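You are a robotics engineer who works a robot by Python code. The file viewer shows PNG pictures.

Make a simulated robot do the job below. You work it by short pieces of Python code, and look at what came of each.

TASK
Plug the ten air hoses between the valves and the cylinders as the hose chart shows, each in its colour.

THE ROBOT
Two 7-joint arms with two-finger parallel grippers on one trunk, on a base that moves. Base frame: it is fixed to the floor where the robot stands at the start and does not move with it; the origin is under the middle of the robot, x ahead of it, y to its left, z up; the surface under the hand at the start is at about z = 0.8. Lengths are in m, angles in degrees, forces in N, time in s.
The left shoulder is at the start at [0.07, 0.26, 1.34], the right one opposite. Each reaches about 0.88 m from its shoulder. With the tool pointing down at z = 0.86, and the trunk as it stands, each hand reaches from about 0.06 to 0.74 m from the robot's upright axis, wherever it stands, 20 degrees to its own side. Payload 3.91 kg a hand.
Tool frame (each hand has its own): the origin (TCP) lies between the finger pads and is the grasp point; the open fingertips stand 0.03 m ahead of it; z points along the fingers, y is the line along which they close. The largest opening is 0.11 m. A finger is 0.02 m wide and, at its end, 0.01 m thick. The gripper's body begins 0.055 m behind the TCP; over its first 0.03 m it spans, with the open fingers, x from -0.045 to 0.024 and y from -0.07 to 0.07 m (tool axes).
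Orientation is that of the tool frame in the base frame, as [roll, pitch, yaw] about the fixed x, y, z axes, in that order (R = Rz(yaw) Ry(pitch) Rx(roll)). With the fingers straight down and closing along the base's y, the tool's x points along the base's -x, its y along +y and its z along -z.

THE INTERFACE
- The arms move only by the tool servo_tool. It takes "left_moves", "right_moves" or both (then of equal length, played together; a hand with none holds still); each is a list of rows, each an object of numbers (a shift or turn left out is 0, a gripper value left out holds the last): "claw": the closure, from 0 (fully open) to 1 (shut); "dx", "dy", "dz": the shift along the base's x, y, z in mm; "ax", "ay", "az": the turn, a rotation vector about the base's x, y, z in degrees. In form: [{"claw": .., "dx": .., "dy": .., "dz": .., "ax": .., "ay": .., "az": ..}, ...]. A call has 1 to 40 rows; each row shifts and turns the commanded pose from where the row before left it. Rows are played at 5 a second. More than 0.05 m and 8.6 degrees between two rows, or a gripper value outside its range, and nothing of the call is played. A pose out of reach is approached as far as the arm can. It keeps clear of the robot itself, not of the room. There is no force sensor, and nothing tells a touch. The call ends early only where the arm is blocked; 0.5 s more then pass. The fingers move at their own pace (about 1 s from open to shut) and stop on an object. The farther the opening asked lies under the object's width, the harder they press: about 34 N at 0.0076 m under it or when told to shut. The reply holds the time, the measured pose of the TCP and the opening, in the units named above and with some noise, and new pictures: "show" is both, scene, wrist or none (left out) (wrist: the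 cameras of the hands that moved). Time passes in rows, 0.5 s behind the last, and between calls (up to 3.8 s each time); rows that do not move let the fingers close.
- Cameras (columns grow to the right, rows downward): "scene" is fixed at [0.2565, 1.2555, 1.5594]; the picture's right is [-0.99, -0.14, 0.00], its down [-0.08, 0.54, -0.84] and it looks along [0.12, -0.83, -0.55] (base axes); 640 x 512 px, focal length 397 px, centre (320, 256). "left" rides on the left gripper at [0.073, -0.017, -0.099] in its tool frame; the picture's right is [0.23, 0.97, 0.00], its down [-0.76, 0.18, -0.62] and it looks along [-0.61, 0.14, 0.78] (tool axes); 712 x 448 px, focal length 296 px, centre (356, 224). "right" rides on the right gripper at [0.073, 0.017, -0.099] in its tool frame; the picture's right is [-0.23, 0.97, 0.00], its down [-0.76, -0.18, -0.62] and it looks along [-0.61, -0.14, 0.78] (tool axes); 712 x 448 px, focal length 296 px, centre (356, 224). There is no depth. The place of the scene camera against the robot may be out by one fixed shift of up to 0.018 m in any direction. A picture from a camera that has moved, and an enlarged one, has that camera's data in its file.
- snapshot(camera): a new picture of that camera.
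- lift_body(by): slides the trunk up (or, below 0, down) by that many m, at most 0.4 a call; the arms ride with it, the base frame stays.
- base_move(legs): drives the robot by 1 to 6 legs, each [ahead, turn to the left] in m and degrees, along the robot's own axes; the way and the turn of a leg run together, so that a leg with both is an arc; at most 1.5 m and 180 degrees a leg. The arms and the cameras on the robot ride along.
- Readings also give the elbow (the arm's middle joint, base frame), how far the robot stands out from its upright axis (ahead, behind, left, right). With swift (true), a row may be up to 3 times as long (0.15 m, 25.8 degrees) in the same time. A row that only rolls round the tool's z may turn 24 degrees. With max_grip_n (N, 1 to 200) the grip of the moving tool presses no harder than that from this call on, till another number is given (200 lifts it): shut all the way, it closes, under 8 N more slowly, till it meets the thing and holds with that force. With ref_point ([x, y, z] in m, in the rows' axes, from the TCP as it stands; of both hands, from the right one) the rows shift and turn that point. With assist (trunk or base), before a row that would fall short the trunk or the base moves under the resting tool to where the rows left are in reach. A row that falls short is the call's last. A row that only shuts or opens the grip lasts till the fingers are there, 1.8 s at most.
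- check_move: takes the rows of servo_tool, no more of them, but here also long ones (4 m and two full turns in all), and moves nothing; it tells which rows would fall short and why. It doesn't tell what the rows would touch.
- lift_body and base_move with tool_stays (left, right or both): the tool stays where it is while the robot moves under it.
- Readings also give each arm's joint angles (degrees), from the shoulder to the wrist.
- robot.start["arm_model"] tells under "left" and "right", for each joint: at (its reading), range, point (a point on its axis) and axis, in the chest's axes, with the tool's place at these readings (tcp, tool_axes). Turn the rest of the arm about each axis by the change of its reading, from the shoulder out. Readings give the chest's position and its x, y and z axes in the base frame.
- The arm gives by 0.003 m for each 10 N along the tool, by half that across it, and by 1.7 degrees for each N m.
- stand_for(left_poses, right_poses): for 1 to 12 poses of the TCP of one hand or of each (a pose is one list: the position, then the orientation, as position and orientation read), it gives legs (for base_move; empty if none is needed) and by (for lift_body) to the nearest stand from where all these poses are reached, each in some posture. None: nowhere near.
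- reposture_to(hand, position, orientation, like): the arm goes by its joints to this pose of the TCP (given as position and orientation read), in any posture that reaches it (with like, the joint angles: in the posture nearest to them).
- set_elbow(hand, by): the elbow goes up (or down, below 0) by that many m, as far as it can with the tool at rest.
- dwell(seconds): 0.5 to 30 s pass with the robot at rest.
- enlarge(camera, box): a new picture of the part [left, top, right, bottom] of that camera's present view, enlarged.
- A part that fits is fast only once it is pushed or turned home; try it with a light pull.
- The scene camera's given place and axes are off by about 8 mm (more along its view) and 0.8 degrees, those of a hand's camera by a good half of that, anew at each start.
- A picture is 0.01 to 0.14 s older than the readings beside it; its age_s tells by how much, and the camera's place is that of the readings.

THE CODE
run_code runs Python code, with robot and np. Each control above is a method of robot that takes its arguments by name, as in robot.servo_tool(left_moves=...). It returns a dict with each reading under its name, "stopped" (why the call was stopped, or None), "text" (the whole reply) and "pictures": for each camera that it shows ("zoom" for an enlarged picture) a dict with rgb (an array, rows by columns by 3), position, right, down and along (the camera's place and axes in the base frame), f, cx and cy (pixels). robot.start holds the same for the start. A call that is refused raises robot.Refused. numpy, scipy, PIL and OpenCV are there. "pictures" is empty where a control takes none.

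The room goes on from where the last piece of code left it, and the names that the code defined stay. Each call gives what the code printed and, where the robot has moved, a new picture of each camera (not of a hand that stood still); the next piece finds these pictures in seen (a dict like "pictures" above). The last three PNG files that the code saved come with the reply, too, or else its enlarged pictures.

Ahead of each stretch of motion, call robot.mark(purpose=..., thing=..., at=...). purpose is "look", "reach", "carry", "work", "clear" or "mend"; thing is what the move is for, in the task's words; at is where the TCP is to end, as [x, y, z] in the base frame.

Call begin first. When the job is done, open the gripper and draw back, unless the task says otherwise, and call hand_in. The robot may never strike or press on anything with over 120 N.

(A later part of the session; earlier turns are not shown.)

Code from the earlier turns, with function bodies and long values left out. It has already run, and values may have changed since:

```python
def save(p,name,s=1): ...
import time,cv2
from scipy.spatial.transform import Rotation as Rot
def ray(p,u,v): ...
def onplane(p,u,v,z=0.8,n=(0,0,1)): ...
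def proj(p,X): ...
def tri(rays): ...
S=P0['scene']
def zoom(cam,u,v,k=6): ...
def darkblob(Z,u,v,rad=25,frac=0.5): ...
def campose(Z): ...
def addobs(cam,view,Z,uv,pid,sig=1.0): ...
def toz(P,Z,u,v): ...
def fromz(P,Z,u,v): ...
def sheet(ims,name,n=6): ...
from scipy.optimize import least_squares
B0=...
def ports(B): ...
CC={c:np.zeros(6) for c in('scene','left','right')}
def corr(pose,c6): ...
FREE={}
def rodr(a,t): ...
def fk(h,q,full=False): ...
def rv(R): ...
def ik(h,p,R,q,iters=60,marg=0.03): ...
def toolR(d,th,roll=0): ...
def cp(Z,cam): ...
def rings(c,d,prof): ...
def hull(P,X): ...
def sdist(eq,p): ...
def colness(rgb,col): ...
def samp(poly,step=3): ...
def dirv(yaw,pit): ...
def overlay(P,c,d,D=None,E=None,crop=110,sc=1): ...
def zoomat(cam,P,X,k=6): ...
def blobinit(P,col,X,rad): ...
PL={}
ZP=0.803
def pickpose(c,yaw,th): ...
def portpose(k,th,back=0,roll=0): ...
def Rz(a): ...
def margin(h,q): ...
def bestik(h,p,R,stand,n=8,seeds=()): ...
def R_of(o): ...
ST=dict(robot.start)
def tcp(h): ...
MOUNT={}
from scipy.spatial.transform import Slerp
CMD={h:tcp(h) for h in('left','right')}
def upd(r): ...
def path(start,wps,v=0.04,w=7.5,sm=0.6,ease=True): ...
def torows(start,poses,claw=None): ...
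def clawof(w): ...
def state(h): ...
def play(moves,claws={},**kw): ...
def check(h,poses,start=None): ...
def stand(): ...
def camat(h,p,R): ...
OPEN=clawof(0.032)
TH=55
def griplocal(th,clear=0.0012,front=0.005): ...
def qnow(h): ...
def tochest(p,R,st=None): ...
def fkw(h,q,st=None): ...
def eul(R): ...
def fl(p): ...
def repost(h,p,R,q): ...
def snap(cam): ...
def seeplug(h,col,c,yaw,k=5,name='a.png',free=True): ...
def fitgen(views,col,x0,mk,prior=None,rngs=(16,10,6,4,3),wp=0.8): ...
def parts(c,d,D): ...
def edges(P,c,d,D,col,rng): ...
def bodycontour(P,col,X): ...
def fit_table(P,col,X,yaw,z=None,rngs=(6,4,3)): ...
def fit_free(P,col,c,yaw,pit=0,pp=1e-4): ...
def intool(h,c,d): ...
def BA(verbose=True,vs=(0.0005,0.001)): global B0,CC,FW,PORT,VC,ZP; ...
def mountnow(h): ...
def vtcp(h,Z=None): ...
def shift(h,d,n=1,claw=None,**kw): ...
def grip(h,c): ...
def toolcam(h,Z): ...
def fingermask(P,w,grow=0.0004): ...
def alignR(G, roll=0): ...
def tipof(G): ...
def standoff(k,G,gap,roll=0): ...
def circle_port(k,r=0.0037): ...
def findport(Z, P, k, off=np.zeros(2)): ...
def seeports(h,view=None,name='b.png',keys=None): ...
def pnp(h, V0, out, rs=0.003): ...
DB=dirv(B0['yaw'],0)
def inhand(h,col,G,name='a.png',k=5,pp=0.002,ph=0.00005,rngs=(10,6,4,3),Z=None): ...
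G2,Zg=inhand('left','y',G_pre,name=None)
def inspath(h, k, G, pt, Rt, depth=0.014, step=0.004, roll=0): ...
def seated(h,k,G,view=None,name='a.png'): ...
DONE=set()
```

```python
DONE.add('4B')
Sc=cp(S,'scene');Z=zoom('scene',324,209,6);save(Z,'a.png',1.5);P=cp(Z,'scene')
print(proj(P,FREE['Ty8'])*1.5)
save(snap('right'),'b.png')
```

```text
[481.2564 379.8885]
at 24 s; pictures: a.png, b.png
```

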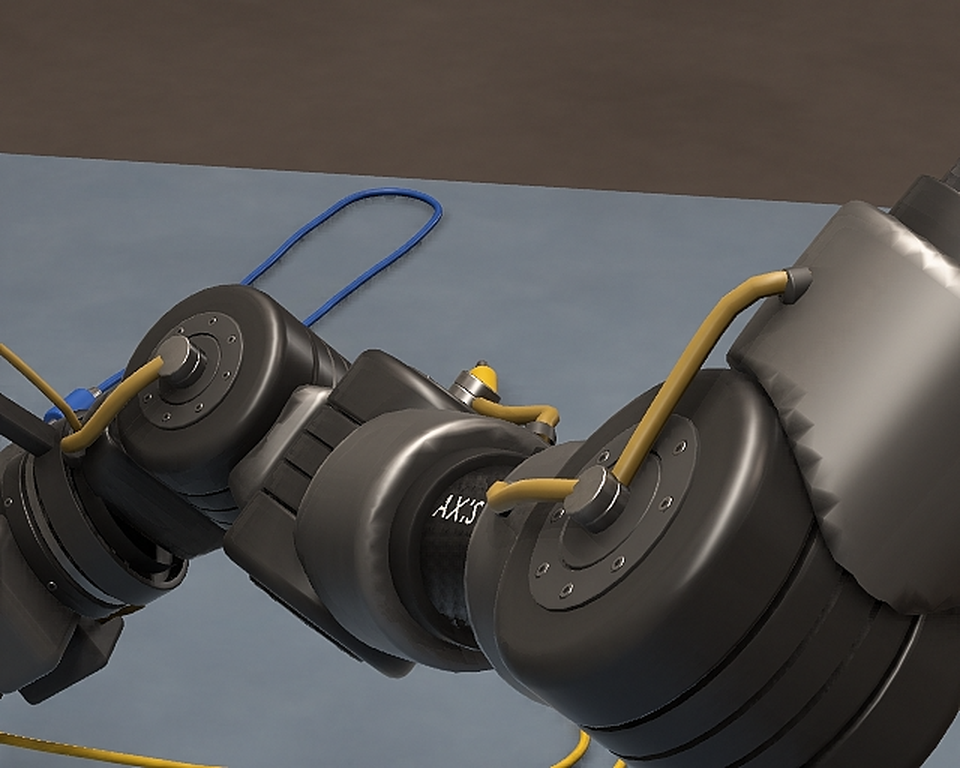

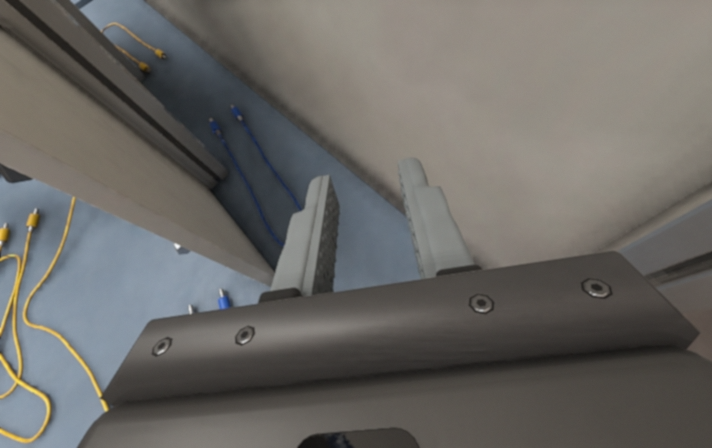

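```python
DIM=dict(rb=0.00693,Lb=0.026,rp=0.00297,Lp=0.014,Lc=0.011,e=0.0016,f=0.0014)
P=toolcam('left',zoom('left',362,190,4.5))
def griplocal(th,clear=0.0008,front=0.0055):
    t=np.radians(th);low=-0.01*np.sin(t)-0.0305*np.cos(t);hgt=low-clear+0.0068
    sf=0.0097*np.cos(t)+0.0305*np.sin(t)+front;s=sf-0.013
    dl=np.array([np.cos(t),0,np.sin(t)]);ul=np.array([np.sin(t),0,-np.cos(t)])
    return dl*s+ul*hgt,dl
print(griplocal(55))
def prepose(c,yaw,th=TH,up=0.04,back=0.01):
    pg,Rg=pickpose([c[0],c[1],ZP],yaw,th);return pg+[0,0,up]-dirv(yaw,0)*back,Rg
PULL=0.0026
def letgo(h,relax=PULL,op=None):
    p,R=CMD[h];q=p+DB*relax
    r=upd(robot.servo_tool(**{h+'_moves':torows((p,R),[(q,R)])+[dict(claw=float(op or OPEN))]}));CMD[h]=(q,R)
    if r['stopped']: print('STOPPED',r['stopped'])
def mid(Ra,Rb,t): return Slerp([0,1],Rot.from_matrix([Ra,Rb]))(t).as_matrix()
c8,yaw8=FREE['Ty8'],PL['y8'][1]
pp_,Rp=prepose(c8,yaw8);p0,R0_=CMD['left']
ps=path((p0+DB*PULL,R0_),[(p0-DB*0.025+[0,0,0.045],R0_,0.02),(np.array([0.50,-0.02,0.94]),mid(R0_,Rp,0.6)),(pp_,Rp)],sm=0.8)
c=check('left',ps);print(len(ps),c)
if c.startswith('every'):
    robot.mark(purpose='clear',thing='yellow plug in valve port 4B',at=fl(p0-DB*0.025+[0,0,0.045]))
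    letgo('left')
    robot.mark(purpose='reach',thing='yellow air hose, second plug (for GATE A)',at=fl(pickpose(c8,yaw8,TH)[0]))
    play({'left':ps})
def seeplug(h,col,c,yaw,k=5,name='a.png'):
    V0=snap(h);V=cp(V0,h);Z=zoomat(h,V,np.array([c[0],c[1],ZP])+dirv(yaw,0)*0.005,k);P=cp(Z,h)
    c1,y1,E,m=fit_table(P,col,[c[0],c[1],ZP],yaw);x,E,m=fit_free(P,col,c1,y1);pv,Rv=vtcp(h,Z)
    G=(Rv.T@(x[:3]-pv),Rv.T@dirv(x[3],0))
    print('plane',c1,'free',x[:3],'yaw %.1f med %.2f'%(np.degrees(x[3]),m),[len(e) for e in E],'tool',np.round(G[0]*1000,1),'vtcp-reading',np.round((pv-tcp(h)[0])*1000,1))
    if name: overlay(P,x[:3],dirv(x[3],0),DIM,E,None).save(name)
    return dict(c=x[:3],cp=c1,yaw=x[3],pv=pv,Rv=Rv,G=G,m=m,n=len(E[0]))
M=seeplug('left','y',c8,yaw8)
```

```text
(array([-0.0029,  0.    ,  0.0302]), array([0.5736, 0.    , 0.8192]))
17 every row is in reach
t=28.3 left p=[ 0.4263 -0.2042  0.8644] err_mm=[-0.8 -2.5 -0.8] err_deg=[-0.21  0.01 -0.29] open=0.0324 q=[45.1, 1.2, -91.9, 76.4, -15.5, -17.5, -130.1] elbow=[0.3399, 0.2388, 1.0724] chest=1.3398
["left joints allow a turn about the tool's z of: [80.0, -130.0]"]
plane [ 0.433  -0.2226  0.8055] free [ 0.4329 -0.2228  0.8051] yaw -83.5 med 0.16 [169, 92] tool [-36.4  -1.6  50.8] vtcp-reading [ 0.6  1.4 -0.4]
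at 28 s; pictures: scene, left, a.png
```

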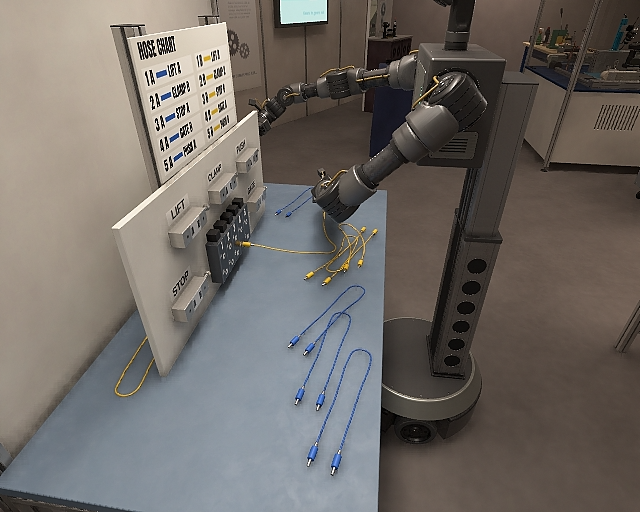

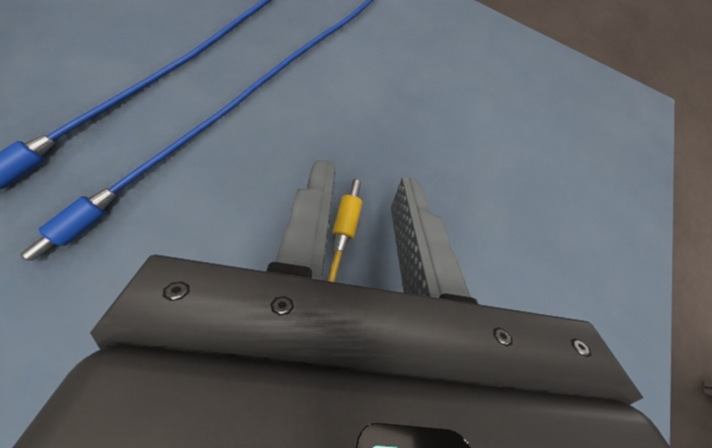

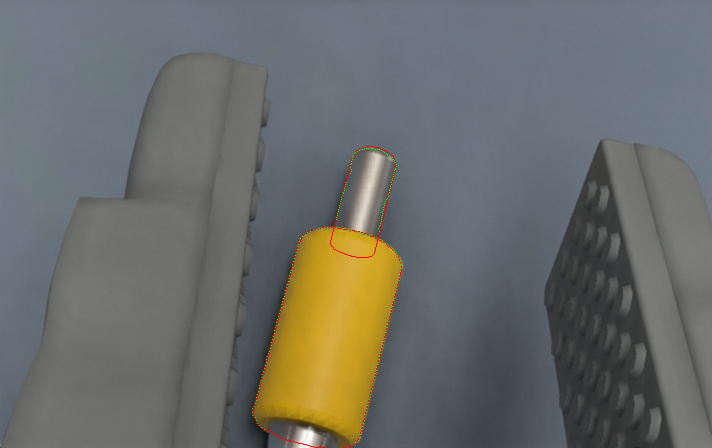

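```python
HELD={}
def rebase(h,M,p,R):
    pc,Rc_=CMD[h];return pc+p-M['pv'],R@M['Rv'].T@Rc_
def take(h,col,M,th=TH,claw=None,wz=0.6):
    c=wz*M['c']+(1-wz)*M['cp'];pg,Rg=rebase(h,M,*pickpose(c,M['yaw'],th))
    hgt=CMD[h][0][2]-pg[2]
    ps=path(CMD[h],[(pg+[0,0,min(0.018,hgt*0.5)],Rg,0.015),(pg,Rg,0.010)],sm=0.5)
    if not play({h:ps},{h:claw}): return None
    M2=seeplug(h,col,c,M['yaw'],4.5,name='c.png');g,dl=griplocal(th);e=M2['G'][0]-g;ul=np.array([dl[2],0,-dl[0]])
    print('grip error along %.1f side %.1f up %.1f yaw %.1f'%(e@dl*1000,e[1]*1000,e@ul*1000,np.degrees(M2['G'][1][1])))
    if abs(e@dl)>0.002 or abs(e[1])>0.004 or e@ul<-0.002 or e@ul>0.0025 or M2['m']>0.6: print('NOT CLOSING');return None
    return shut(h,col,M2)
def shut(h,col,M2):
    grip(h,1.0)
    if not 0.011<ST[h+'_opening']<0.0135: print('ODD OPENING');return None
    G,Z=inhand(h,col,M2['G'],name=None);HELD[h]=dict(col=col,G0=M2['G'],G=G,Z=Z);return G
def carry(h,k,thing,vias=(),lift=0.06,gap=0.012,roll=0,back=0.04,sm=0.8):
    G=HELD[h]['G'];pe,Re=standoff(k,G,gap,roll);p0,R0_=CMD[h]
    w=[(p0+[0,0,lift],R0_,0.025)] if lift else []
    w+=[(np.array(p,float),mid(R0_,Re,t) if np.isscalar(t) else t) for p,t in vias]+[(pe-DB*back+[0,0,0.004],Re),(pe,Re,0.02)]
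    ps=path(CMD[h],w,sm=sm);c=check(h,ps[:40]);print(len(ps),c)
    if not c.startswith('every'): return False
    robot.mark(purpose='carry',thing=thing,at=fl(pe));return play({h:ps})
VIEW=[10]
def aim(h,k,ba=True):
    global DB
    H=HELD[h];H['G'],Z=inhand(h,H['col'],H['G0']);VIEW[0]+=1
    V0,out=seeports(h,view=VIEW[0],keys=[q for q in PORT if q not in DONE])
    if ba: BA(verbose=False);DB=dirv(B0['yaw'],0)
    pt,Rt=pnp(h,V0,out);H['pose']=(pt,Rt);H['seen']=[o[0] for o in out]
    print('tip-port mm',np.round((pt+Rt@tipof(H['G'])-PORT[k])*1000,2),'axis err deg',np.round(np.degrees(np.cross(Rt@H['G'][1],DB)),2))
G=take('left','y',M)
if G is not None and carry('left','GATEA','yellow air hose plug to GATE A',[((0.48,-0.08,0.94),0.6)]): aim('left','GATEA')
```

```text
t=29.8 left p=[ 0.4303 -0.1979  0.825 ] err_mm=[-0.2  0.8 -1.1] err_deg=[-0.29 -0.07  0.12] open=0.0324 q=[44.9, -1.1, -94.3, 65.5, -15.9, -5.8, -134.3] elbow=[0.3349, 0.2222, 1.0698] chest=1.3398
["left joints allow a turn about the tool's z of: [80.0, -130.0]"]
plane [ 0.4317 -0.2232  0.8055] free [ 0.4318 -0.2224  0.8069] yaw -83.5 med 0.09 [193, 93] tool [-2.2  0.7 30.8] vtcp-reading [-0.7 -0.5  1.4]
grip error along 0.9 side 0.7 up 0.2 yaw 0.2
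None t=30.6 left p=[ 0.4313 -0.2008  0.8254] err_mm=[ 0.8 -2.1 -0.7] err_deg=[-0.09 -0.05  0.12] open=0.0125 q=[44.9, -1.2, -94.3, 65.3, -15.9, -5.7, -134.3] elbow=[0.3349, 0.2222, 1.0698] chest=1.3398
in hand [-2.05  0.14 31.09] pitch 55.20 yaw -0.26 med 0.26 [79, 100] moved [ 0.18 -0.56  0.25]
18 every row is in reach
t=34.6 left p=[ 0.581  -0.0066  0.9387] err_mm=[-1.  -1.4  0.5] err_deg=[-0.06 -0.2   0.03] open=0.0125 q=[45.3, 7.2, -92.6, 87.5, 45.2, -75.2, -132.6] elbow=[0.3387, 0.2777, 1.0727] chest=1.3401
["left joints allow a turn about the tool's z of: [200.0, -110.0]"]
in hand [-1.97  0.22 31.2 ] pitch 55.13 yaw 0.06 med 0.24 [77, 23] moved [ 0.26 -0.49  0.36]
pnp n=4 ['5A', '5B', 'GATEA', 'GATEB'] shift mm [-0.26  0.17  0.53] rot [ 0.03 -0.02 -0.02] res max 0.1
tip-port mm [-13.62  -1.06  -0.68] axis err deg [0.   0.16 0.33]
at 35 s; pictures: scene, left, c.png, a.png, b.png
```

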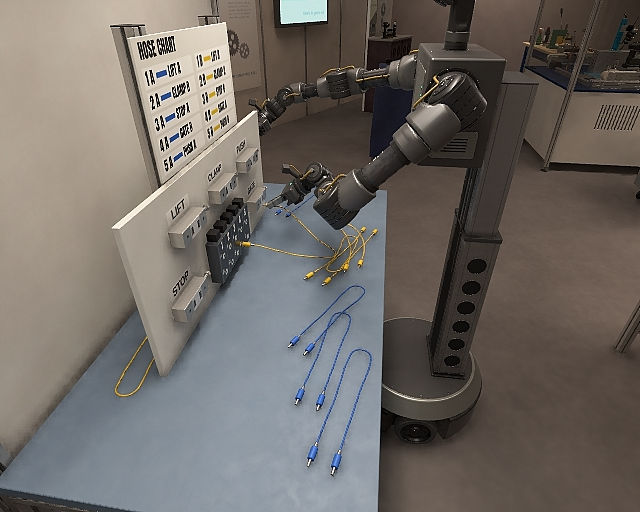

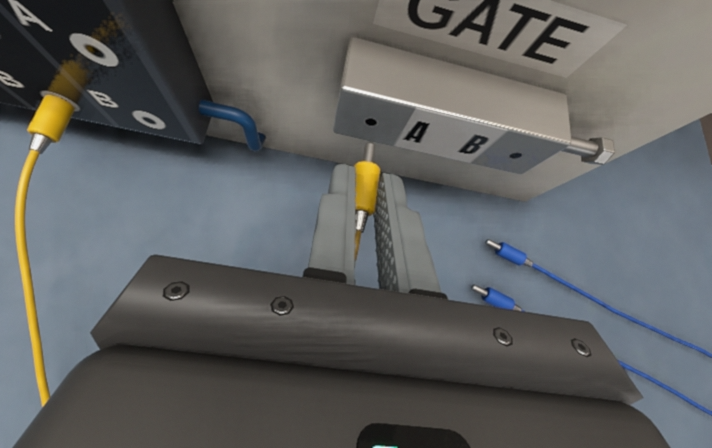

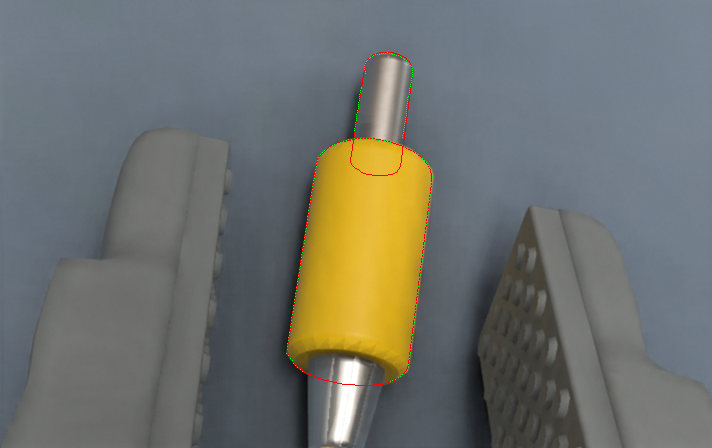

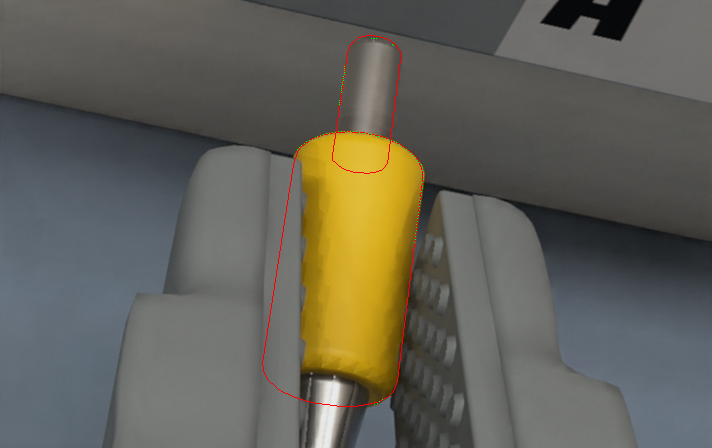

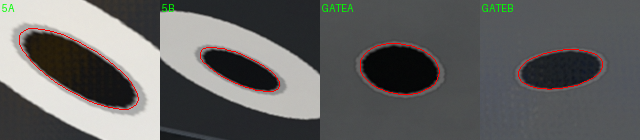

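```python
def depthnow(h,k,tag):
    H=HELD[h];V0,out=seeports(h,name=None,keys=[q for q in H['seen'] if q!=k and q not in DONE])
    pt,Rt=pnp(h,V0,out);G,Z=inhand(h,H['col'],H['G'],name='a.png' if tag!='in' else None)
    e=pt+Rt@tipof(G)-PORT[k];print('==',tag,'depth %.2f side %.2f up %.2f'%(e@DB*1000,e@np.cross([0,0,1],DB)*1000,e[2]*1000));return e@DB
def insert(h,k,thing,home=0.022,roll=0):
    H=HELD[h];ps=inspath(h,k,H['G'],*H['pose'],depth=0.008,roll=roll)
    robot.mark(purpose='work',thing='push the %s home and try it with a light pull'%thing,at=fl(ps[-1][0]+DB*0.006))
    if not play({h:ps}): return False
    d=depthnow(h,k,'in')
    if d<0.0045: print('PIN NOT IN');return False
    if not shift(h,DB*(home-0.008),4): return False
    d=depthnow(h,k,'home')
    if d<0.0128: print('NOT HOME');return False
    shift(h,-DB*(home-0.0142+PULL),2)
    d2=depthnow(h,k,'pull')
    if d2<0.0128 or d-d2>0.0012: print('PULLED OUT?');return False
    DONE.add(k);return True
print(insert('left','GATEA','yellow plug into GATE A'))
```

```text
tip-port mm [-13.62  -1.06  -0.68] turn [-0.02  0.16  0.33]
t=35.9 left p=[ 0.5994 -0.0058  0.9383] err_mm=[-4.3 -1.2 -0.7] err_deg=[ 0.08  0.04 -0.34] open=0.0125 q=[43.3, 6.8, -85.6, 84.7, 38.2, -72.0, -132.4] elbow=[0.3337, 0.2746, 1.065] chest=1.3401
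["left joints allow a turn about the tool's z of: [190.0, -100.0]"]
pnp n=3 ['5A', '5B', 'GATEB'] shift mm [0.6 0.4 1.2] rot [ 0.05 -0.01 -0.05] res max 0.1
in hand [-1.96  0.19 31.2 ] pitch 55.09 yaw 0.03 med 0.26 [78, 54] moved [ 0.02 -0.02 -0.  ]
== in depth 5.58 side -0.03 up -0.77
t=37.1 left p=[ 0.6108 -0.006   0.939 ] err_mm=[-6.9 -1.1 -0. ] err_deg=[ 0.15  0.44 -0.25] open=0.0125 q=[42.6, 6.1, -82.3, 82.7, 34.6, -70.6, -132.1] elbow=[0.3314, 0.2679, 1.0625] chest=1.3399
["left joints allow a turn about the tool's z of: [190.0, -90.0]"]
pnp n=3 ['5A', '5B', 'GATEB'] shift mm [ 1.05 -0.44 -0.3 ] rot [ 0.01 -0.02 -0.02] res max 0.1
in hand [-1.99  0.15 31.17] pitch 55.16 yaw 0.05 med 0.27 [79, 23] moved [-0.02 -0.06 -0.04]
== home depth 14.76 side -0.13 up -0.93
t=37.8 left p=[ 0.6105 -0.0059  0.9385] err_mm=[ 3.2 -1.2 -0.5] err_deg=[-0.16 -0.35 -0.36] open=0.0125 q=[43.3, 6.5, -84.5, 83.6, 36.8, -70.9, -131.9] elbow=[0.332, 0.2709, 1.0658] chest=1.3403
["left joints allow a turn about the tool's z of: [190.0, -90.0]"]
pnp n=3 ['5A', '5B', 'GATEB'] shift mm [ 0.07 -0.44 -0.89] rot [-0.    0.02  0.03] res max 0.3
in hand [-1.98  0.16 31.18] pitch 55.18 yaw 0.04 med 0.27 [79, 33] moved [-0.01 -0.05 -0.03]
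== pull depth 14.72 side -0.09 up -0.82
True
at 38 s; pictures: scene, left, a.png
```

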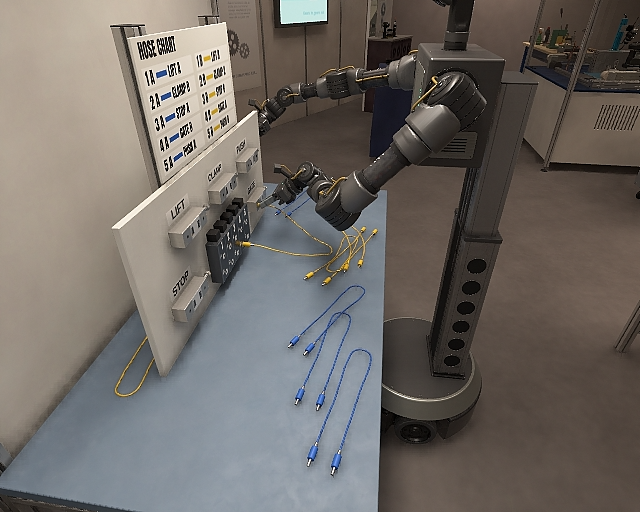

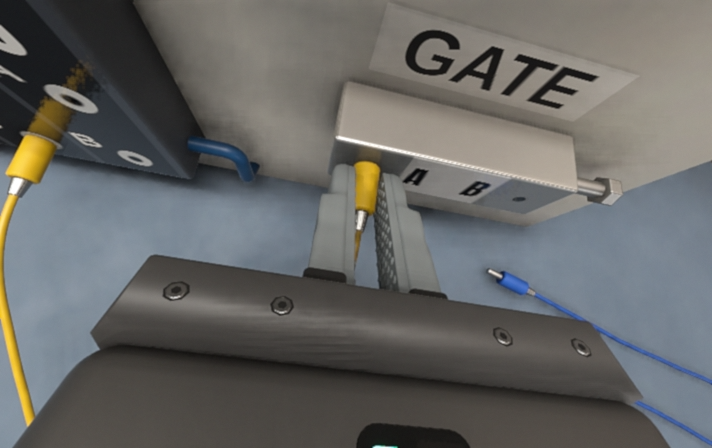

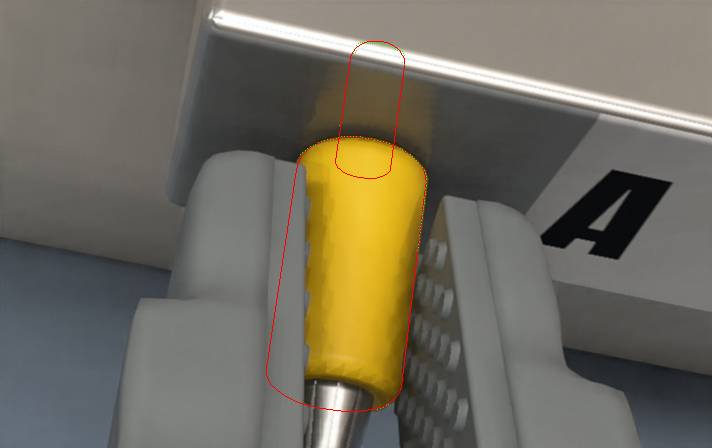

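```python
f=lambda b:'--' if b is None else '%d'%b[0]
PL['y6']=(np.array([0.222,-0.064,ZP]),PL['y6'][1]);PL['y4']=(np.array([0.265,0.151,ZP]),PL['y4'][1])
t=time.time()
for hd,cz in[(0,1.34),(0,1.42),(-20,1.34),(-40,1.34),(-40,1.42),(-60,1.34)]:
    st=(0,0,hd,cz)
    for th in(40,55):
        print('L',st,th,' '.join(k+':'+f(bestik('left',*pickpose(*PL[k],th),st,6)) for k in['y1','y2','y3','y4','y6','b5']),'|',' '.join(k+':'+f(bestik('left',*portpose(k,th),st,5)) for k in['STOPB','LIFTB','1B','CLAMPA','3B']))
for hd,cz in[(0,1.25),(15,1.25),(30,1.25),(45,1.25)]:
    st=(0,0,hd,cz)
    print('R',st,' '.join(k+':'+f(bestik('right',*pickpose(*PL[k],55),st,6)) for k in['y1','y2','y3','y4','b7']),'|',' '.join(k+':'+f(bestik('right',*portpose(k,55),st,5))+'/'+f(bestik('right',*portpose(k,55,roll=25),st,5)) for k in['2B','CLAMPA','3B','4A','5B','PUSHA','GATEB']))
print(time.time()-t)
```

```text
L (0, 0, 0, 1.34) 40 y1:3 y2:1 y3:2 y4:-- y6:28 b5:28 | STOPB:53 LIFTB:28 1B:53 CLAMPA:29 3B:52
L (0, 0, 0, 1.34) 55 y1:-- y2:-- y3:-- y4:-- y6:20 b5:20 | STOPB:45 LIFTB:34 1B:52 CLAMPA:24 3B:40
L (0, 0, 0, 1.42) 40 y1:13 y2:13 y3:1 y4:-- y6:28 b5:48 | STOPB:56 LIFTB:28 1B:64 CLAMPA:28 3B:55
L (0, 0, 0, 1.42) 55 y1:7 y2:4 y3:-- y4:-- y6:23 b5:39 | STOPB:52 LIFTB:28 1B:28 CLAMPA:29 3B:28
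L (0, 0, -20, 1.34) 40 y1:2 y2:-- y3:2 y4:3 y6:26 b5:32 | STOPB:46 LIFTB:26 1B:28 CLAMPA:15 3B:35
L (0, 0, -20, 1.34) 55 y1:-- y2:-- y3:-- y4:-- y6:20 b5:26 | STOPB:42 LIFTB:22 1B:40 CLAMPA:10 3B:37
L (0, 0, -40, 1.34) 40 y1:3 y2:1 y3:4 y4:2 y6:19 b5:28 | STOPB:28 LIFTB:20 1B:35 CLAMPA:7 3B:27
L (0, 0, -40, 1.34) 55 y1:-- y2:-- y3:2 y4:1 y6:11 b5:30 | STOPB:28 LIFTB:-- 1B:29 CLAMPA:3 3B:28
L (0, 0, -40, 1.42) 40 y1:13 y2:12 y3:7 y4:5 y6:23 b5:28 | STOPB:29 LIFTB:28 1B:28 CLAMPA:12 3B:36
L (0, 0, -40, 1.42) 55 y1:2 y2:-- y3:3 y4:1 y6:20 b5:29 | STOPB:11 LIFTB:28 1B:28 CLAMPA:11 3B:34
L (0, 0, -60, 1.34) 40 y1:11 y2:14 y3:7 y4:-- y6:1 b5:28 | STOPB:11 LIFTB:5 1B:22 CLAMPA:5 3B:24
L (0, 0, -60, 1.34) 55 y1:3 y2:-- y3:5 y4:5 y6:7 b5:29 | STOPB:20 LIFTB:11 1B:21 CLAMPA:5 3B:20
R (0, 0, 0, 1.25) y1:22 y2:19 y3:32 y4:29 b7:31 | 2B:--/-- CLAMPA:--/-- 3B:--/2 4A:1/11 5B:12/21 PUSHA:7/21 GATEB:31/34
R (0, 0, 15, 1.25) y1:36 y2:30 y3:28 y4:22 b7:33 | 2B:1/13 CLAMPA:3/11 3B:11/20 4A:21/29 5B:25/34 PUSHA:12/11 GATEB:23/21
R (0, 0, 30, 1.25) y1:28 y2:28 y3:21 y4:5 b7:29 | 2B:20/28 CLAMPA:2/12 3B:19/28 4A:10/24 5B:15/28 PUSHA:5/6 GATEB:12/11
R (0, 0, 45, 1.25) y1:25 y2:6 y3:6 y4:-- b7:38 | 2B:12/24 CLAMPA:5/5 3B:5/22 4A:2/12 5B:8/21 PUSHA:--/-- GATEB:1/4
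23.543095588684082
at 38 s; pictures: none, as the robot has not moved
```

```python
BIAS=np.array([0,0,-0.0006])
def inspath(h,k,G,pt,Rt,depth=0.014,step=0.004,roll=0):
    Rw=alignR(G,roll);pc,Rc_=CMD[h];dR=Rw@Rt.T;tip=pt+Rt@tipof(G);gap=(PORT[k]-tip)@DB;bias=rodr(DB,np.radians(roll))@BIAS
    print('tip-port mm',np.round((tip-PORT[k])*1000,2),'turn',np.round(np.degrees(rv(dR)),2))
    def at(g): return (pc+(PORT[k]+bias-DB*g-Rw@tipof(G))-pt,dR@Rc_)
    gs=[max(min(gap-0.002,gap*0.75),0.004),0.004];n=int(np.ceil((0.004+depth)/step));gs+=list(np.linspace(0.004,-depth,n+1)[1:])
    return [at(g) for g in gs]
PARKL=(np.array([0.44,0.44,1.10]),toolR(dirv(np.radians(-35),0),50))
p0,R0_=CMD['left']
pl=path((p0+DB*PULL,R0_),[(p0-DB*0.03+[0,0,0.05],R0_,0.02),(np.array([0.5,0.15,1.06]),mid(R0_,PARKL[1],0.5)),PARKL],sm=0.8)
c8,yaw8=FREE['Tb8'],np.radians(71.3);pp_,Rp=prepose(c8,yaw8);p1,R1=CMD['right']
pr=path(CMD['right'],[(np.array([0.63,-0.33,0.97]),mid(R1,Rp,0.6),0.025),(pp_,Rp,0.025)],sm=0.8)
ca,cb=check('left',pl),check('right',pr);print(len(pl),ca,len(pr),cb)
if ca.startswith('every') and cb.startswith('every'):
    robot.mark(purpose='clear',thing='yellow plug in GATE A',at=fl(PARKL[0]))
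    letgo('left')
    robot.mark(purpose='reach',thing='blue air hose, first plug (for GATE B)',at=fl(pickpose(c8,yaw8,TH)[0]))
    play({'left':pl,'right':pr})
    M=seeplug('right','b',c8,yaw8)
```

```text
18 left hand would fall short: row 9, 10, 11, 12, 13, 14, 15, 16, 17, 18 (row 9: joint 7 at its end (1 is at the shoulder); short by 0.023 m and 2.0 degrees; another posture of the arm reaches the last pose; with assist the robot looks for a place from which the rows are in reach) 17 every row is in reach
at 38 s; pictures: scene
```

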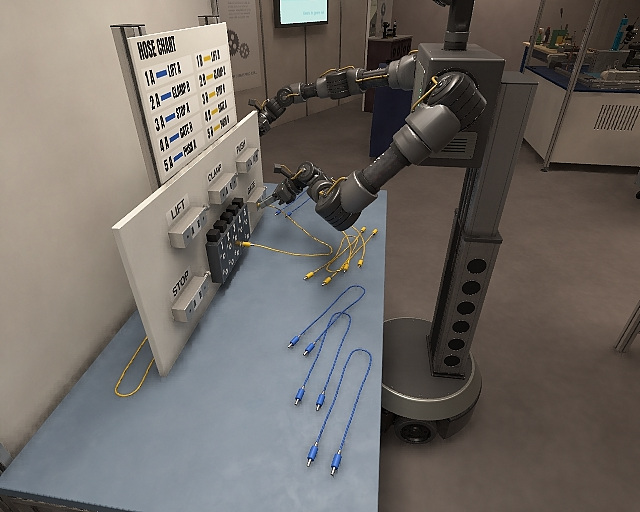

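```python
for pos,yw,th in[((0.46,0.45,1.05),0,50),((0.46,0.45,1.02),-15,45),((0.46,0.45,1.05),10,45),((0.46,0.45,1.08),-20,35)]:
    PK=(np.array(pos),toolR(dirv(np.radians(yw),0),th))
    pl=path((p0+DB*PULL,R0_),[(p0-DB*0.03+[0,0,0.045],R0_,0.02),(np.array([0.54,0.2,1.0]),mid(R0_,PK[1],0.6)),PK],sm=0.8)
    print(pos,yw,th,check('left',pl))
```

```text
(0.46, 0.45, 1.05) 0 50 every row is in reach
(0.46, 0.45, 1.02) -15 45 every row is in reach
(0.46, 0.45, 1.05) 10 45 every row is in reach
(0.46, 0.45, 1.08) -20 35 every row is in reach
at 38 s; pictures: scene
```

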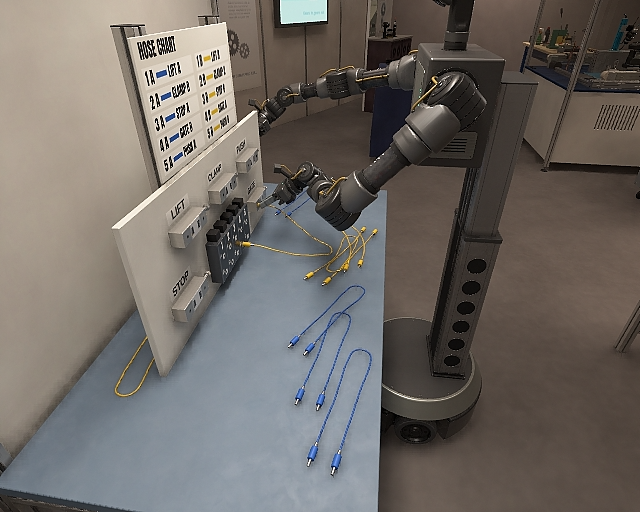

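```python
PARKL=(np.array([0.50,0.46,1.05]),toolR(dirv(np.radians(-12),0),45))
pl=path((p0+DB*PULL,R0_),[(p0-DB*0.03+[0,0,0.045],R0_,0.02),(np.array([0.54,0.2,1.0]),mid(R0_,PARKL[1],0.6)),PARKL],sm=0.8)
ca=check('left',pl);print(ca)
if ca.startswith('every'):
    robot.mark(purpose='clear',thing='yellow plug in GATE A',at=fl(PARKL[0]))
    letgo('left')
    robot.mark(purpose='reach',thing='blue air hose, first plug (for GATE B)',at=fl(pickpose(c8,yaw8,TH)[0]))
    play({'left':pl,'right':pr})
    M=seeplug('right','b',c8,yaw8)
```

```text
every row is in reach
t=43.6 left p=[0.4999 0.4598 1.0492] err_mm=[-0.1 -0.2 -0.8] err_deg=[-0.22 -0.36 -0.14] open=0.0328 q=[15.6, 79.9, -29.0, 118.6, -35.8, -24.1, -87.1] elbow=[0.1198, 0.6304, 1.2705] chest=1.3403
t=43.6 right p=[ 0.5575 -0.1935  0.8654] err_mm=[-2.  -0.9  0.1] err_deg=[-0.4   0.07 -0.08] open=0.0322 q=[50.9, 41.8, -86.2, 76.8, -21.2, 17.7, -134.9] elbow=[0.3068, -0.4887, 1.1535] chest=1.3403
["left joints allow a turn about the tool's z of: [80.0, -260.0]", "right joints allow a turn about the tool's z of: [350.0, -70.0]"]
plane [ 0.5726 -0.1602  0.8056] free [ 0.5724 -0.1613  0.8079] yaw 71.3 med 0.24 [173, 93] tool [-29.    1.1  61. ] vtcp-reading [3.  1.1 1.3]
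at 44 s; pictures: scene, right, left, a.png
```

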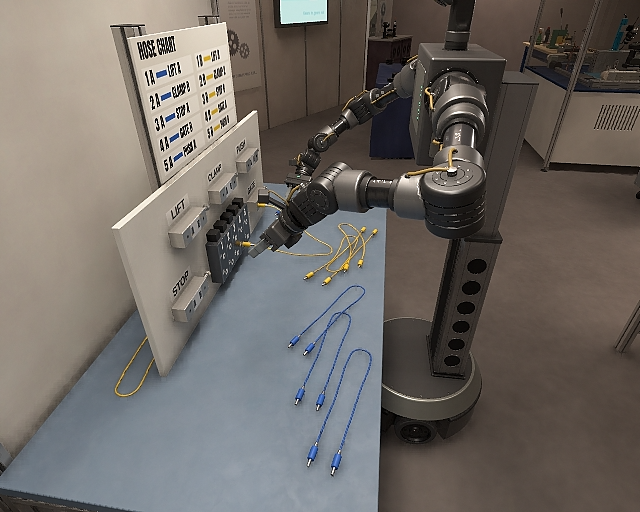

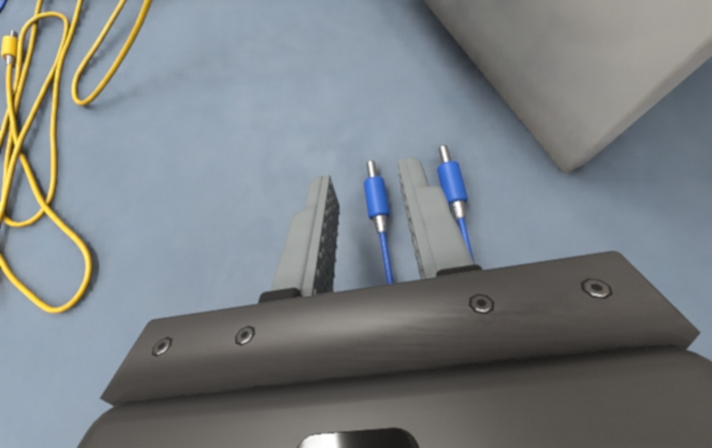

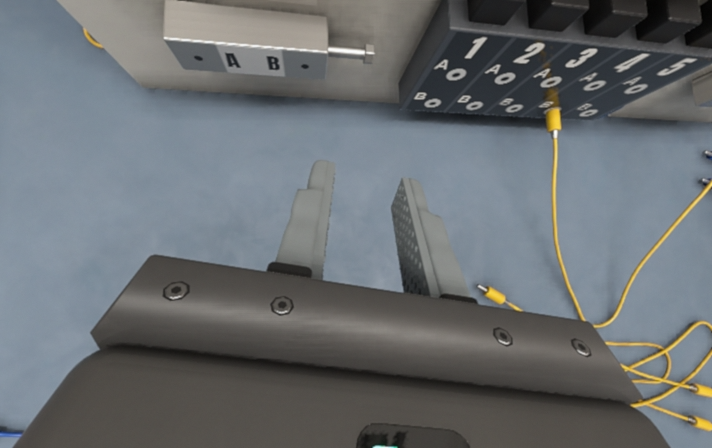

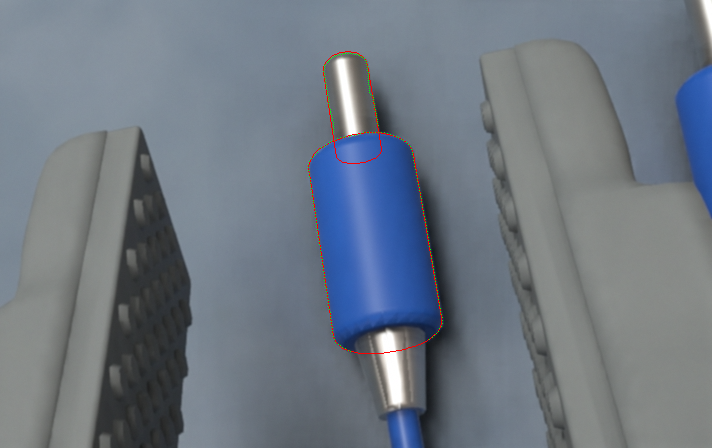

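```python
V0,out=seeports('left',view=5,name=None,keys=[q for q in PORT if q not in DONE]);print([o[0] for o in out]);s=BA();DB=dirv(B0['yaw'],0)
G=take('right','b',M)
if G is not None and carry('right','GATEB','blue air hose plug to GATE B',[],lift=0.07,back=0.035): aim('right','GATEB')
```

```text
['1A', '1B', '2A', '2B', '3A', '3B', '4A', '5A', '5B', 'STOPA', 'STOPB']
rms 0.18 max 0.53 left 4 4A fing [ 0.3 -0.4 -0.4  0.9 -0.   0.7 -0.4  0.5 -0.2 -0.1 -0.3 -0.9 -0.   0.3
  0.2  0.8  0.3 -0.4 -0.2  0.1  0.6 -1.3] [0.0097 0.0306 0.0008] ZP 0.8055
x0=0.6505(0.5) y0=0.2351(0.3) zA=0.9237(0.7) yaw=-0.0216(0.9) p=0.0520(0.1) dzB=0.0550(0.1) dxc=0.0000(0.2) s=0.0900(0.2) LIFTy=0.4676(1.2) CLAMPy=0.2375(1.5) PUSHy=0.0077(2.0) STOPy=0.5281(0.4) GATEy=-0.0518(0.4) zU=1.0885(0.9) zL=0.9188(0.7)
scene [ 1.5  5.4 12.6] [-0.05  0.51  0.43] sd [2.4 1.6 1.7] [0.06 0.1  0.13]
left [-4.4 -1.6 -4.5] [ 0.11 -0.26 -0.09] sd [0.1 0.4 0.7] [0.06 0.04 0.05]
right [-4.6 -0.1 -1.6] [ 0.7   0.01 -0.11] sd [0.3 0.5 0.6] [0.1  0.08 0.06]
t=45.0 right p=[ 0.5638 -0.1812  0.8249] err_mm=[-0.3  1.7 -0.3] err_deg=[-0.22 -0.11 -0.05] open=0.0322 q=[48.7, 36.6, -87.4, 67.5, -19.0, 21.4, -137.6] elbow=[0.3148, -0.4622, 1.1286] chest=1.3403
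["right joints allow a turn about the tool's z of: [360.0, -70.0]"]
plane [ 0.5724 -0.1608  0.8055] free [ 0.5722 -0.1616  0.807 ] yaw 71.3 med 0.24 [198, 97] tool [-2.3 -0.1 29.3] vtcp-reading [ 1.2 -1.9  0.7]
grip error along -0.3 side -0.1 up 1.0 yaw -0.0
None t=45.7 right p=[ 0.564  -0.1811  0.8248] err_mm=[-0.1  1.8 -0.4] err_deg=[-0.22 -0.11 -0.05] open=0.0123 q=[48.7, 36.5, -87.4, 67.4, -19.1, 21.4, -137.6] elbow=[0.3148, -0.4622, 1.1286] chest=1.3403
in hand [-2.18  0.07 29.39] pitch 55.03 yaw 0.08 med 0.27 [71, 111] moved [0.07 0.12 0.1 ]
17 every row is in reach
t=49.6 right p=[ 0.5816 -0.0944  0.9376] err_mm=[0.1 0.9 0.2] err_deg=[-0.11  0.13 -0.1 ] open=0.0122 q=[41.3, 20.0, -87.0, 97.8, 47.2, -72.7, -138.0] elbow=[0.3134, -0.358, 1.0658] chest=1.3403
["right joints allow a turn about the tool's z of: [150.0, -190.0]"]
in hand [-2.07 -0.09 29.58] pitch 55.02 yaw -0.13 med 0.23 [67, 103] moved [ 0.19 -0.04  0.28]
pnp n=2 ['5B', 'GATEB'] shift mm [-0.68  1.19 -0.72] rot [-0.    0.03  0.03] res max 0.0
tip-port mm [-14.07   1.76   0.52] axis err deg [-0.   -0.07 -0.2 ]
at 50 s; pictures: scene, right, c.png, a.png, b.png
```

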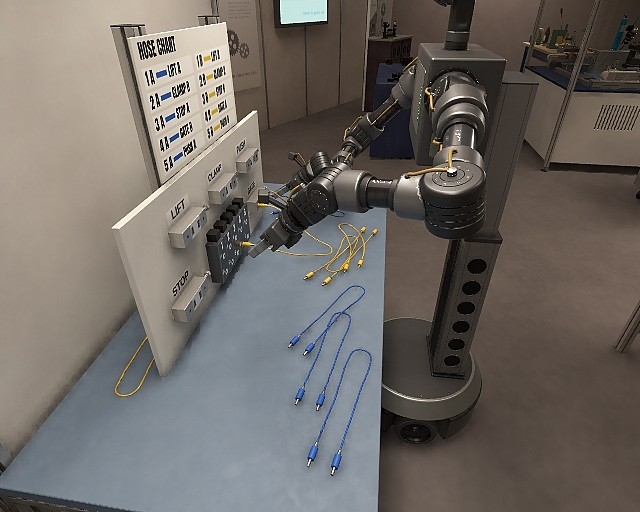

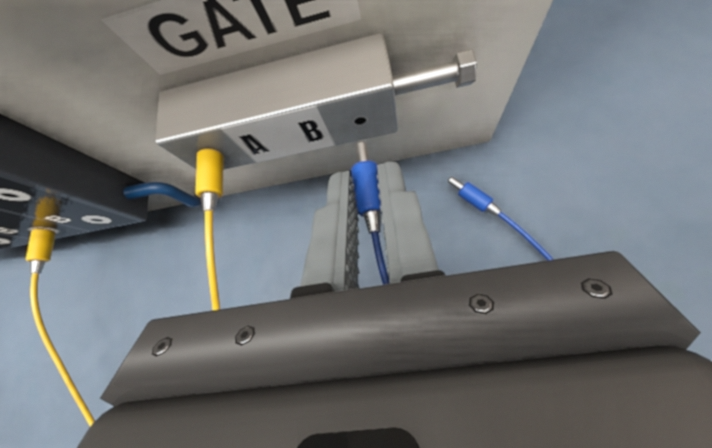

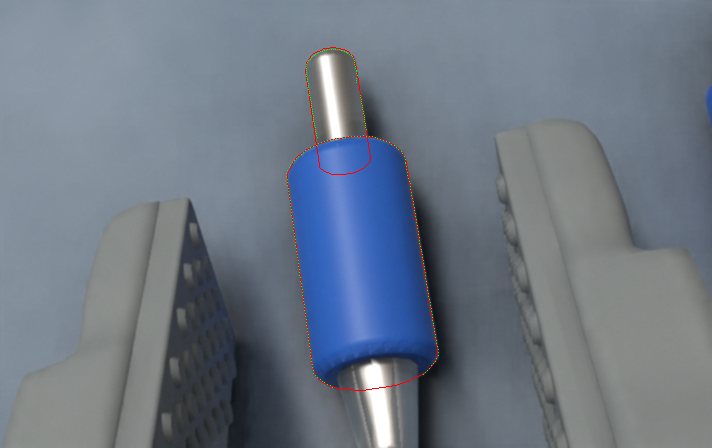

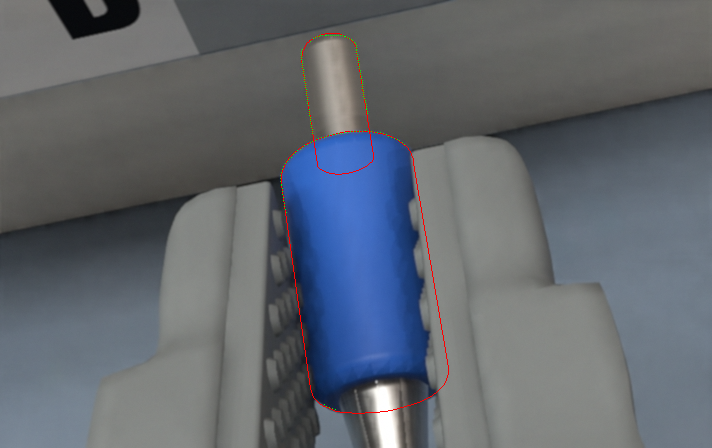

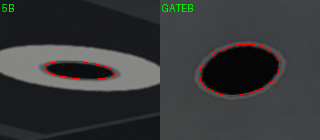

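```python
COL={k:'b' for k in['1A','2A','3A','4A','5A','LIFTA','CLAMPB','STOPA','GATEB','PUSHA']};COL.update({k:'y' for k in['1B','2B','3B','4B','5B','LIFTB','CLAMPA','STOPB','GATEA','PUSHB']})
SEAT=0.013
def fitseated(h,V,k):
    c=PORT[k]-DB*SEAT;ub=proj(V,np.concatenate(parts(c,DB,DIM)[:1]))
    if (c-V['position'])@V['along']<0.04 or ub[:,0].min()<3 or ub[:,0].max()>709 or ub[:,1].min()<3 or ub[:,1].max()>(275 if h!='scene' else 510): return None
    sz=np.ptp(ub,axis=0);kk=min(6,448/(sz[1]*1.7+8),712/(sz[0]*1.7+8));Z=zoomat(h,V,c,kk);P=cp(Z,h);D=dict(DIM,Lp=0.002)
    u,ct=bodycontour(P,COL[k],c)
    if u is None: return None
    mk=lambda x:(x[:3],DB,D)
    x=least_squares(lambda x:np.r_[sdist(hull(P,parts(*mk(x))[0])[1],ct),(x-c)/0.001],c,loss='soft_l1',f_scale=2,x_scale=1e-3).x
    x,E,m=fitgen([P],COL[k],x,mk,prior=lambda x:(x-c)/0.001,rngs=(6,3),wp=0.0)
    if m>0.6 or len(E[0][0])<40 or np.linalg.norm(x-c)>0.006: return None
    return Z,P,x,E[0],m
def seeplugs(h,V0,skip=()):
    V=cp(V0,h);out=[]
    for k in DONE:
        if k in skip: continue
        try: f_=fitseated(h,V,k)
        except Exception as e: f_=None
        if f_: out.append(('P'+k,f_[0],proj(f_[1],f_[2])))
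    return out
def LM(k): return PORT[k[1:]]-DB*SEAT if k[1:] in PORT else PORT[k]
def pnp(h,V0,out,rs=0.002):
    pv,Rv=vtcp(h,V0);mp,mR=corr(MOUNT[h],CC[h]);c0=pv+Rv@mp;M0=Rv@mR
    def res(x):
        M=Rot.from_rotvec(x[3:]).as_matrix()@M0;r=[]
        for k,Z,u in out:
            q=M.T@(LM(k)-c0-x[:3]);sg=1.2 if k in PORT else 3.0;r+=[(Z['cx']+Z['f']*q[0]/q[2]-u[0])/sg,(Z['cy']+Z['f']*q[1]/q[2]-u[1])/sg]
        r=np.array(r);r=np.sign(r)*2*np.sqrt(np.log1p((r/2)**2)) if rob else r
        return np.r_[r,x[:3]/0.0012,x[3:]/rs]
    rob=False;s=least_squares(res,np.zeros(6),x_scale=1e-3);rob=True;s=least_squares(res,s.x,x_scale=1e-3)
    x=s.x;M=Rot.from_rotvec(x[3:]).as_matrix()@M0;R=M@mR.T
    print('pnp',' '.join(k for k,_,_ in out),'shift',np.round(x[:3]*1000,1),'rot',np.round(np.degrees(x[3:]),2),'res %.1f'%(np.abs(s.fun[:-6]).max() if out else 0))
    return c0+x[:3]-R@mp,R
for h in('right','left'):
    V0,out=seeports(h,name=None,keys=[q for q in PORT if q not in DONE]);pt,Rt=pnp(h,V0,out);pv,Rv=vtcp(h,V0)
    for k in DONE:
        f_=fitseated(h,cp(V0,h),k)
        if f_:
            X=pt+Rt@Rv.T@(f_[2]-pv);o=pt+Rt@corr(MOUNT[h],CC[h])[0];dd=(X-o)/np.linalg.norm(X-o)
            print(h,k,np.round((X-PORT[k])*1000,2),f_[4],'on axis',np.round((tri([(o,dd),(PORT[k],DB)])[0]-PORT[k])*1000,2))
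    pnp(h,V0,out+seeplugs(h,V0))
```

```text
pnp 5B GATEB shift [-0.7  1.2 -0.7] rot [0.   0.03 0.03] res 0.1
right 4B [-13.23  -1.25   0.91] 0.4204843451362804 on axis [-12.74   0.25  -0.03]
right GATEA [-13.63  -0.2    1.15] 0.19956675417822312 on axis [-12.99   0.39   0.08]
pnp 5B GATEB P4B PGATEA shift [-0.6  1.1 -0.8] rot [0.03 0.03 0.06] res 0.7
pnp 1A 1B 2A 2B 3A 3B 4A 5A 5B STOPA STOPB shift [-0.1  0.5  0.2] rot [-0.03  0.01  0.02] res 0.3
left 4B [-12.94   0.7    0.47] 0.21956307789189833 on axis [-12.72   0.26   0.01]
pnp 1A 1B 2A 2B 3A 3B 4A 5A 5B STOPA STOPB P4B shift [-0.1  0.5  0.2] rot [-0.03  0.01  0.01] res 0.4
at 50 s; pictures: 286_zoom.png, 287_zoom.png, 288_zoom.png
```

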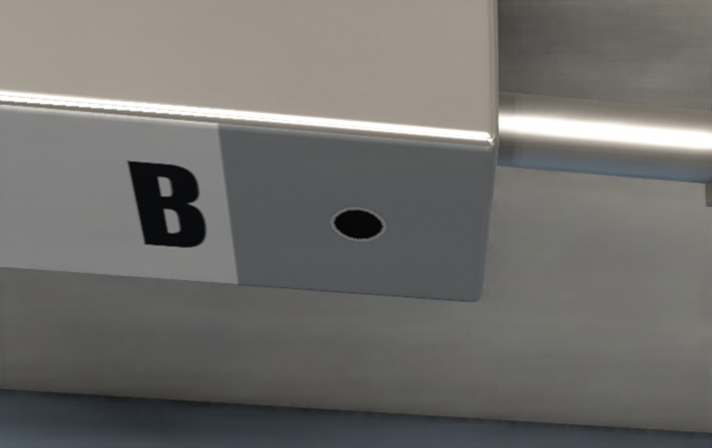

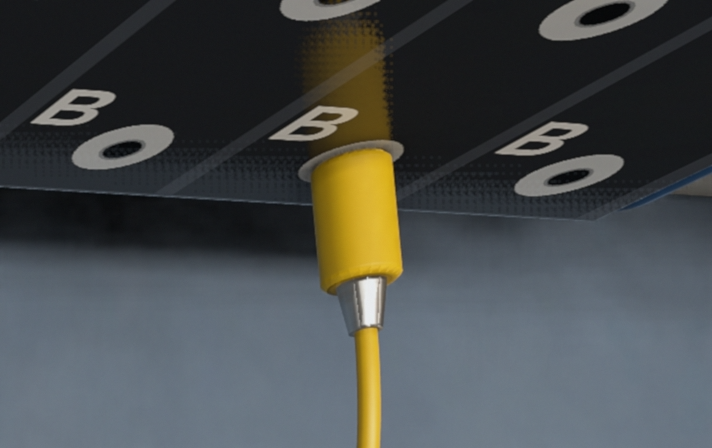

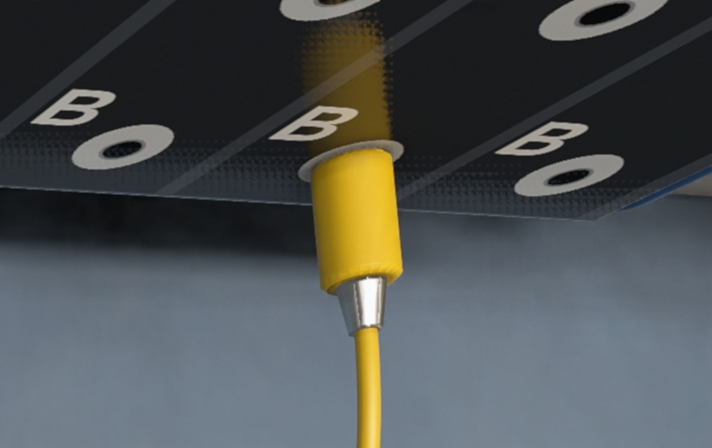

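```python
SEAT=0.0128
def aim(h,k,ba=True):
    global DB
    H=HELD[h];H['G'],Z=inhand(h,H['col'],H['G0']);VIEW[0]+=1
    V0,out=seeports(h,view=VIEW[0],keys=[q for q in PORT if q not in DONE])
    if ba: BA(verbose=False);DB=dirv(B0['yaw'],0)
    pt,Rt=pnp(h,V0,out+seeplugs(h,V0));H['pose']=(pt,Rt);H['seen']=[o[0] for o in out]
    print('tip-port mm',np.round((pt+Rt@tipof(H['G'])-PORT[k])*1000,2),'axis err deg',np.round(np.degrees(np.cross(Rt@H['G'][1],DB)),2),'target seen',k in H['seen'])
def depthnow(h,k,tag):
    H=HELD[h];V0,out=seeports(h,name=None,keys=[q for q in PORT if q!=k and q not in DONE])
    pt,Rt=pnp(h,V0,out+seeplugs(h,V0));G,Z=inhand(h,H['col'],H['G'],name='a.png')
    e=pt+Rt@tipof(G)-PORT[k];print('==',tag,'depth %.2f side %.2f up %.2f'%(e@DB*1000,e@np.cross([0,0,1],DB)*1000,e[2]*1000));return e@DB
def state(h):
    p,R=tcp(h);e=(p-CMD[h][0])*1000
    return f"t={ST['time']} {h} p={p} err={np.round(e,1)} open={ST[h+'_opening']} q={[round(a) for a in ST[h+'_joint angles']]} elbow={np.round(ST[h+'_elbow'],2)}"
def play(moves,claws={},**kw):
    rows={h:torows(CMD[h],ps,claws.get(h)) for h,ps in moves.items()};n=max(len(r) for r in rows.values())
    for h in rows: rows[h]+=[dict(dx=0.0)]*(n-len(rows[h]))
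    for i in range(0,n,40):
        r=upd(robot.servo_tool(**{h+'_moves':rows[h][i:i+40] for h in rows},**kw))
        if r['stopped']:
            print('STOPPED',r['stopped'],r['text'][:900])
            for h in moves: CMD[h]=tcp(h)
            return False
    for h in moves: CMD[h]=moves[h][-1];print(state(h))
    extra=[l for l in r['text'].split('\n') if not l.startswith(('time','left_','right_','trunk','robot x','stands','chest','left joints allow','right joints allow'))]
    if extra: print(extra)
    return True
BIAS=np.array([0,0,-0.0004])
V0,out=seeports('right',name=None,keys=['5B','GATEB']);HELD['right']['pose']=pnp('right',V0,out+seeplugs('right',V0))
print(insert('right','GATEB','blue plug into GATE B'))
```

```text
pnp 5B GATEB P4B PGATEA shift [-0.5  1.1 -0.9] rot [0.03 0.03 0.05] res 0.7
tip-port mm [-13.95   1.75   0.37] turn [ 0.08 -0.08 -0.22]
t=51.1 right p=[ 0.602  -0.0965  0.9383] err=[-1.5  0.5  1.7] open=0.0123 q=[39, 19, -79, 95, 38, -70, -136] elbow=[ 0.31 -0.36  1.06]
pnp 5B PGATEA shift [-2.1 -0.   0.3] rot [0.05 0.06 0.1 ] res 0.6
in hand [-2.11 -0.04 29.53] pitch 55.02 yaw -0.05 med 0.25 [68, 34] moved [-0.04  0.05 -0.05]
== in depth 6.91 side -0.42 up 1.45
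t=52.3 right p=[ 0.6099 -0.0957  0.9394] err=[-7.6  1.6  2.8] open=0.0123 q=[38, 18, -76, 93, 34, -69, -135] elbow=[ 0.31 -0.35  1.05]
pnp 5B PGATEA shift [-0.9  0.8  1.1] rot [0.07 0.03 0.09] res 0.6
in hand [-2.12 -0.05 29.51] pitch 55.07 yaw -0.01 med 0.34 [67, 27] moved [-0.06  0.04 -0.06]
== home depth 12.97 side -1.01 up 2.00
t=53.0 right p=[ 0.6096 -0.0957  0.9389] err=[2.5 1.4 2.3] open=0.0123 q=[39, 19, -79, 94, 38, -70, -135] elbow=[ 0.31 -0.35  1.06]
pnp 5B PGATEA shift [-1.4  0.1  0.4] rot [0.05 0.04 0.07] res 0.4
in hand [-2.12 -0.06 29.53] pitch 55.08 yaw -0.11 med 0.27 [66, 32] moved [-0.05  0.03 -0.05]
== pull depth 13.41 side -0.57 up 1.64
True
at 53 s; pictures: scene, right, a.png
```

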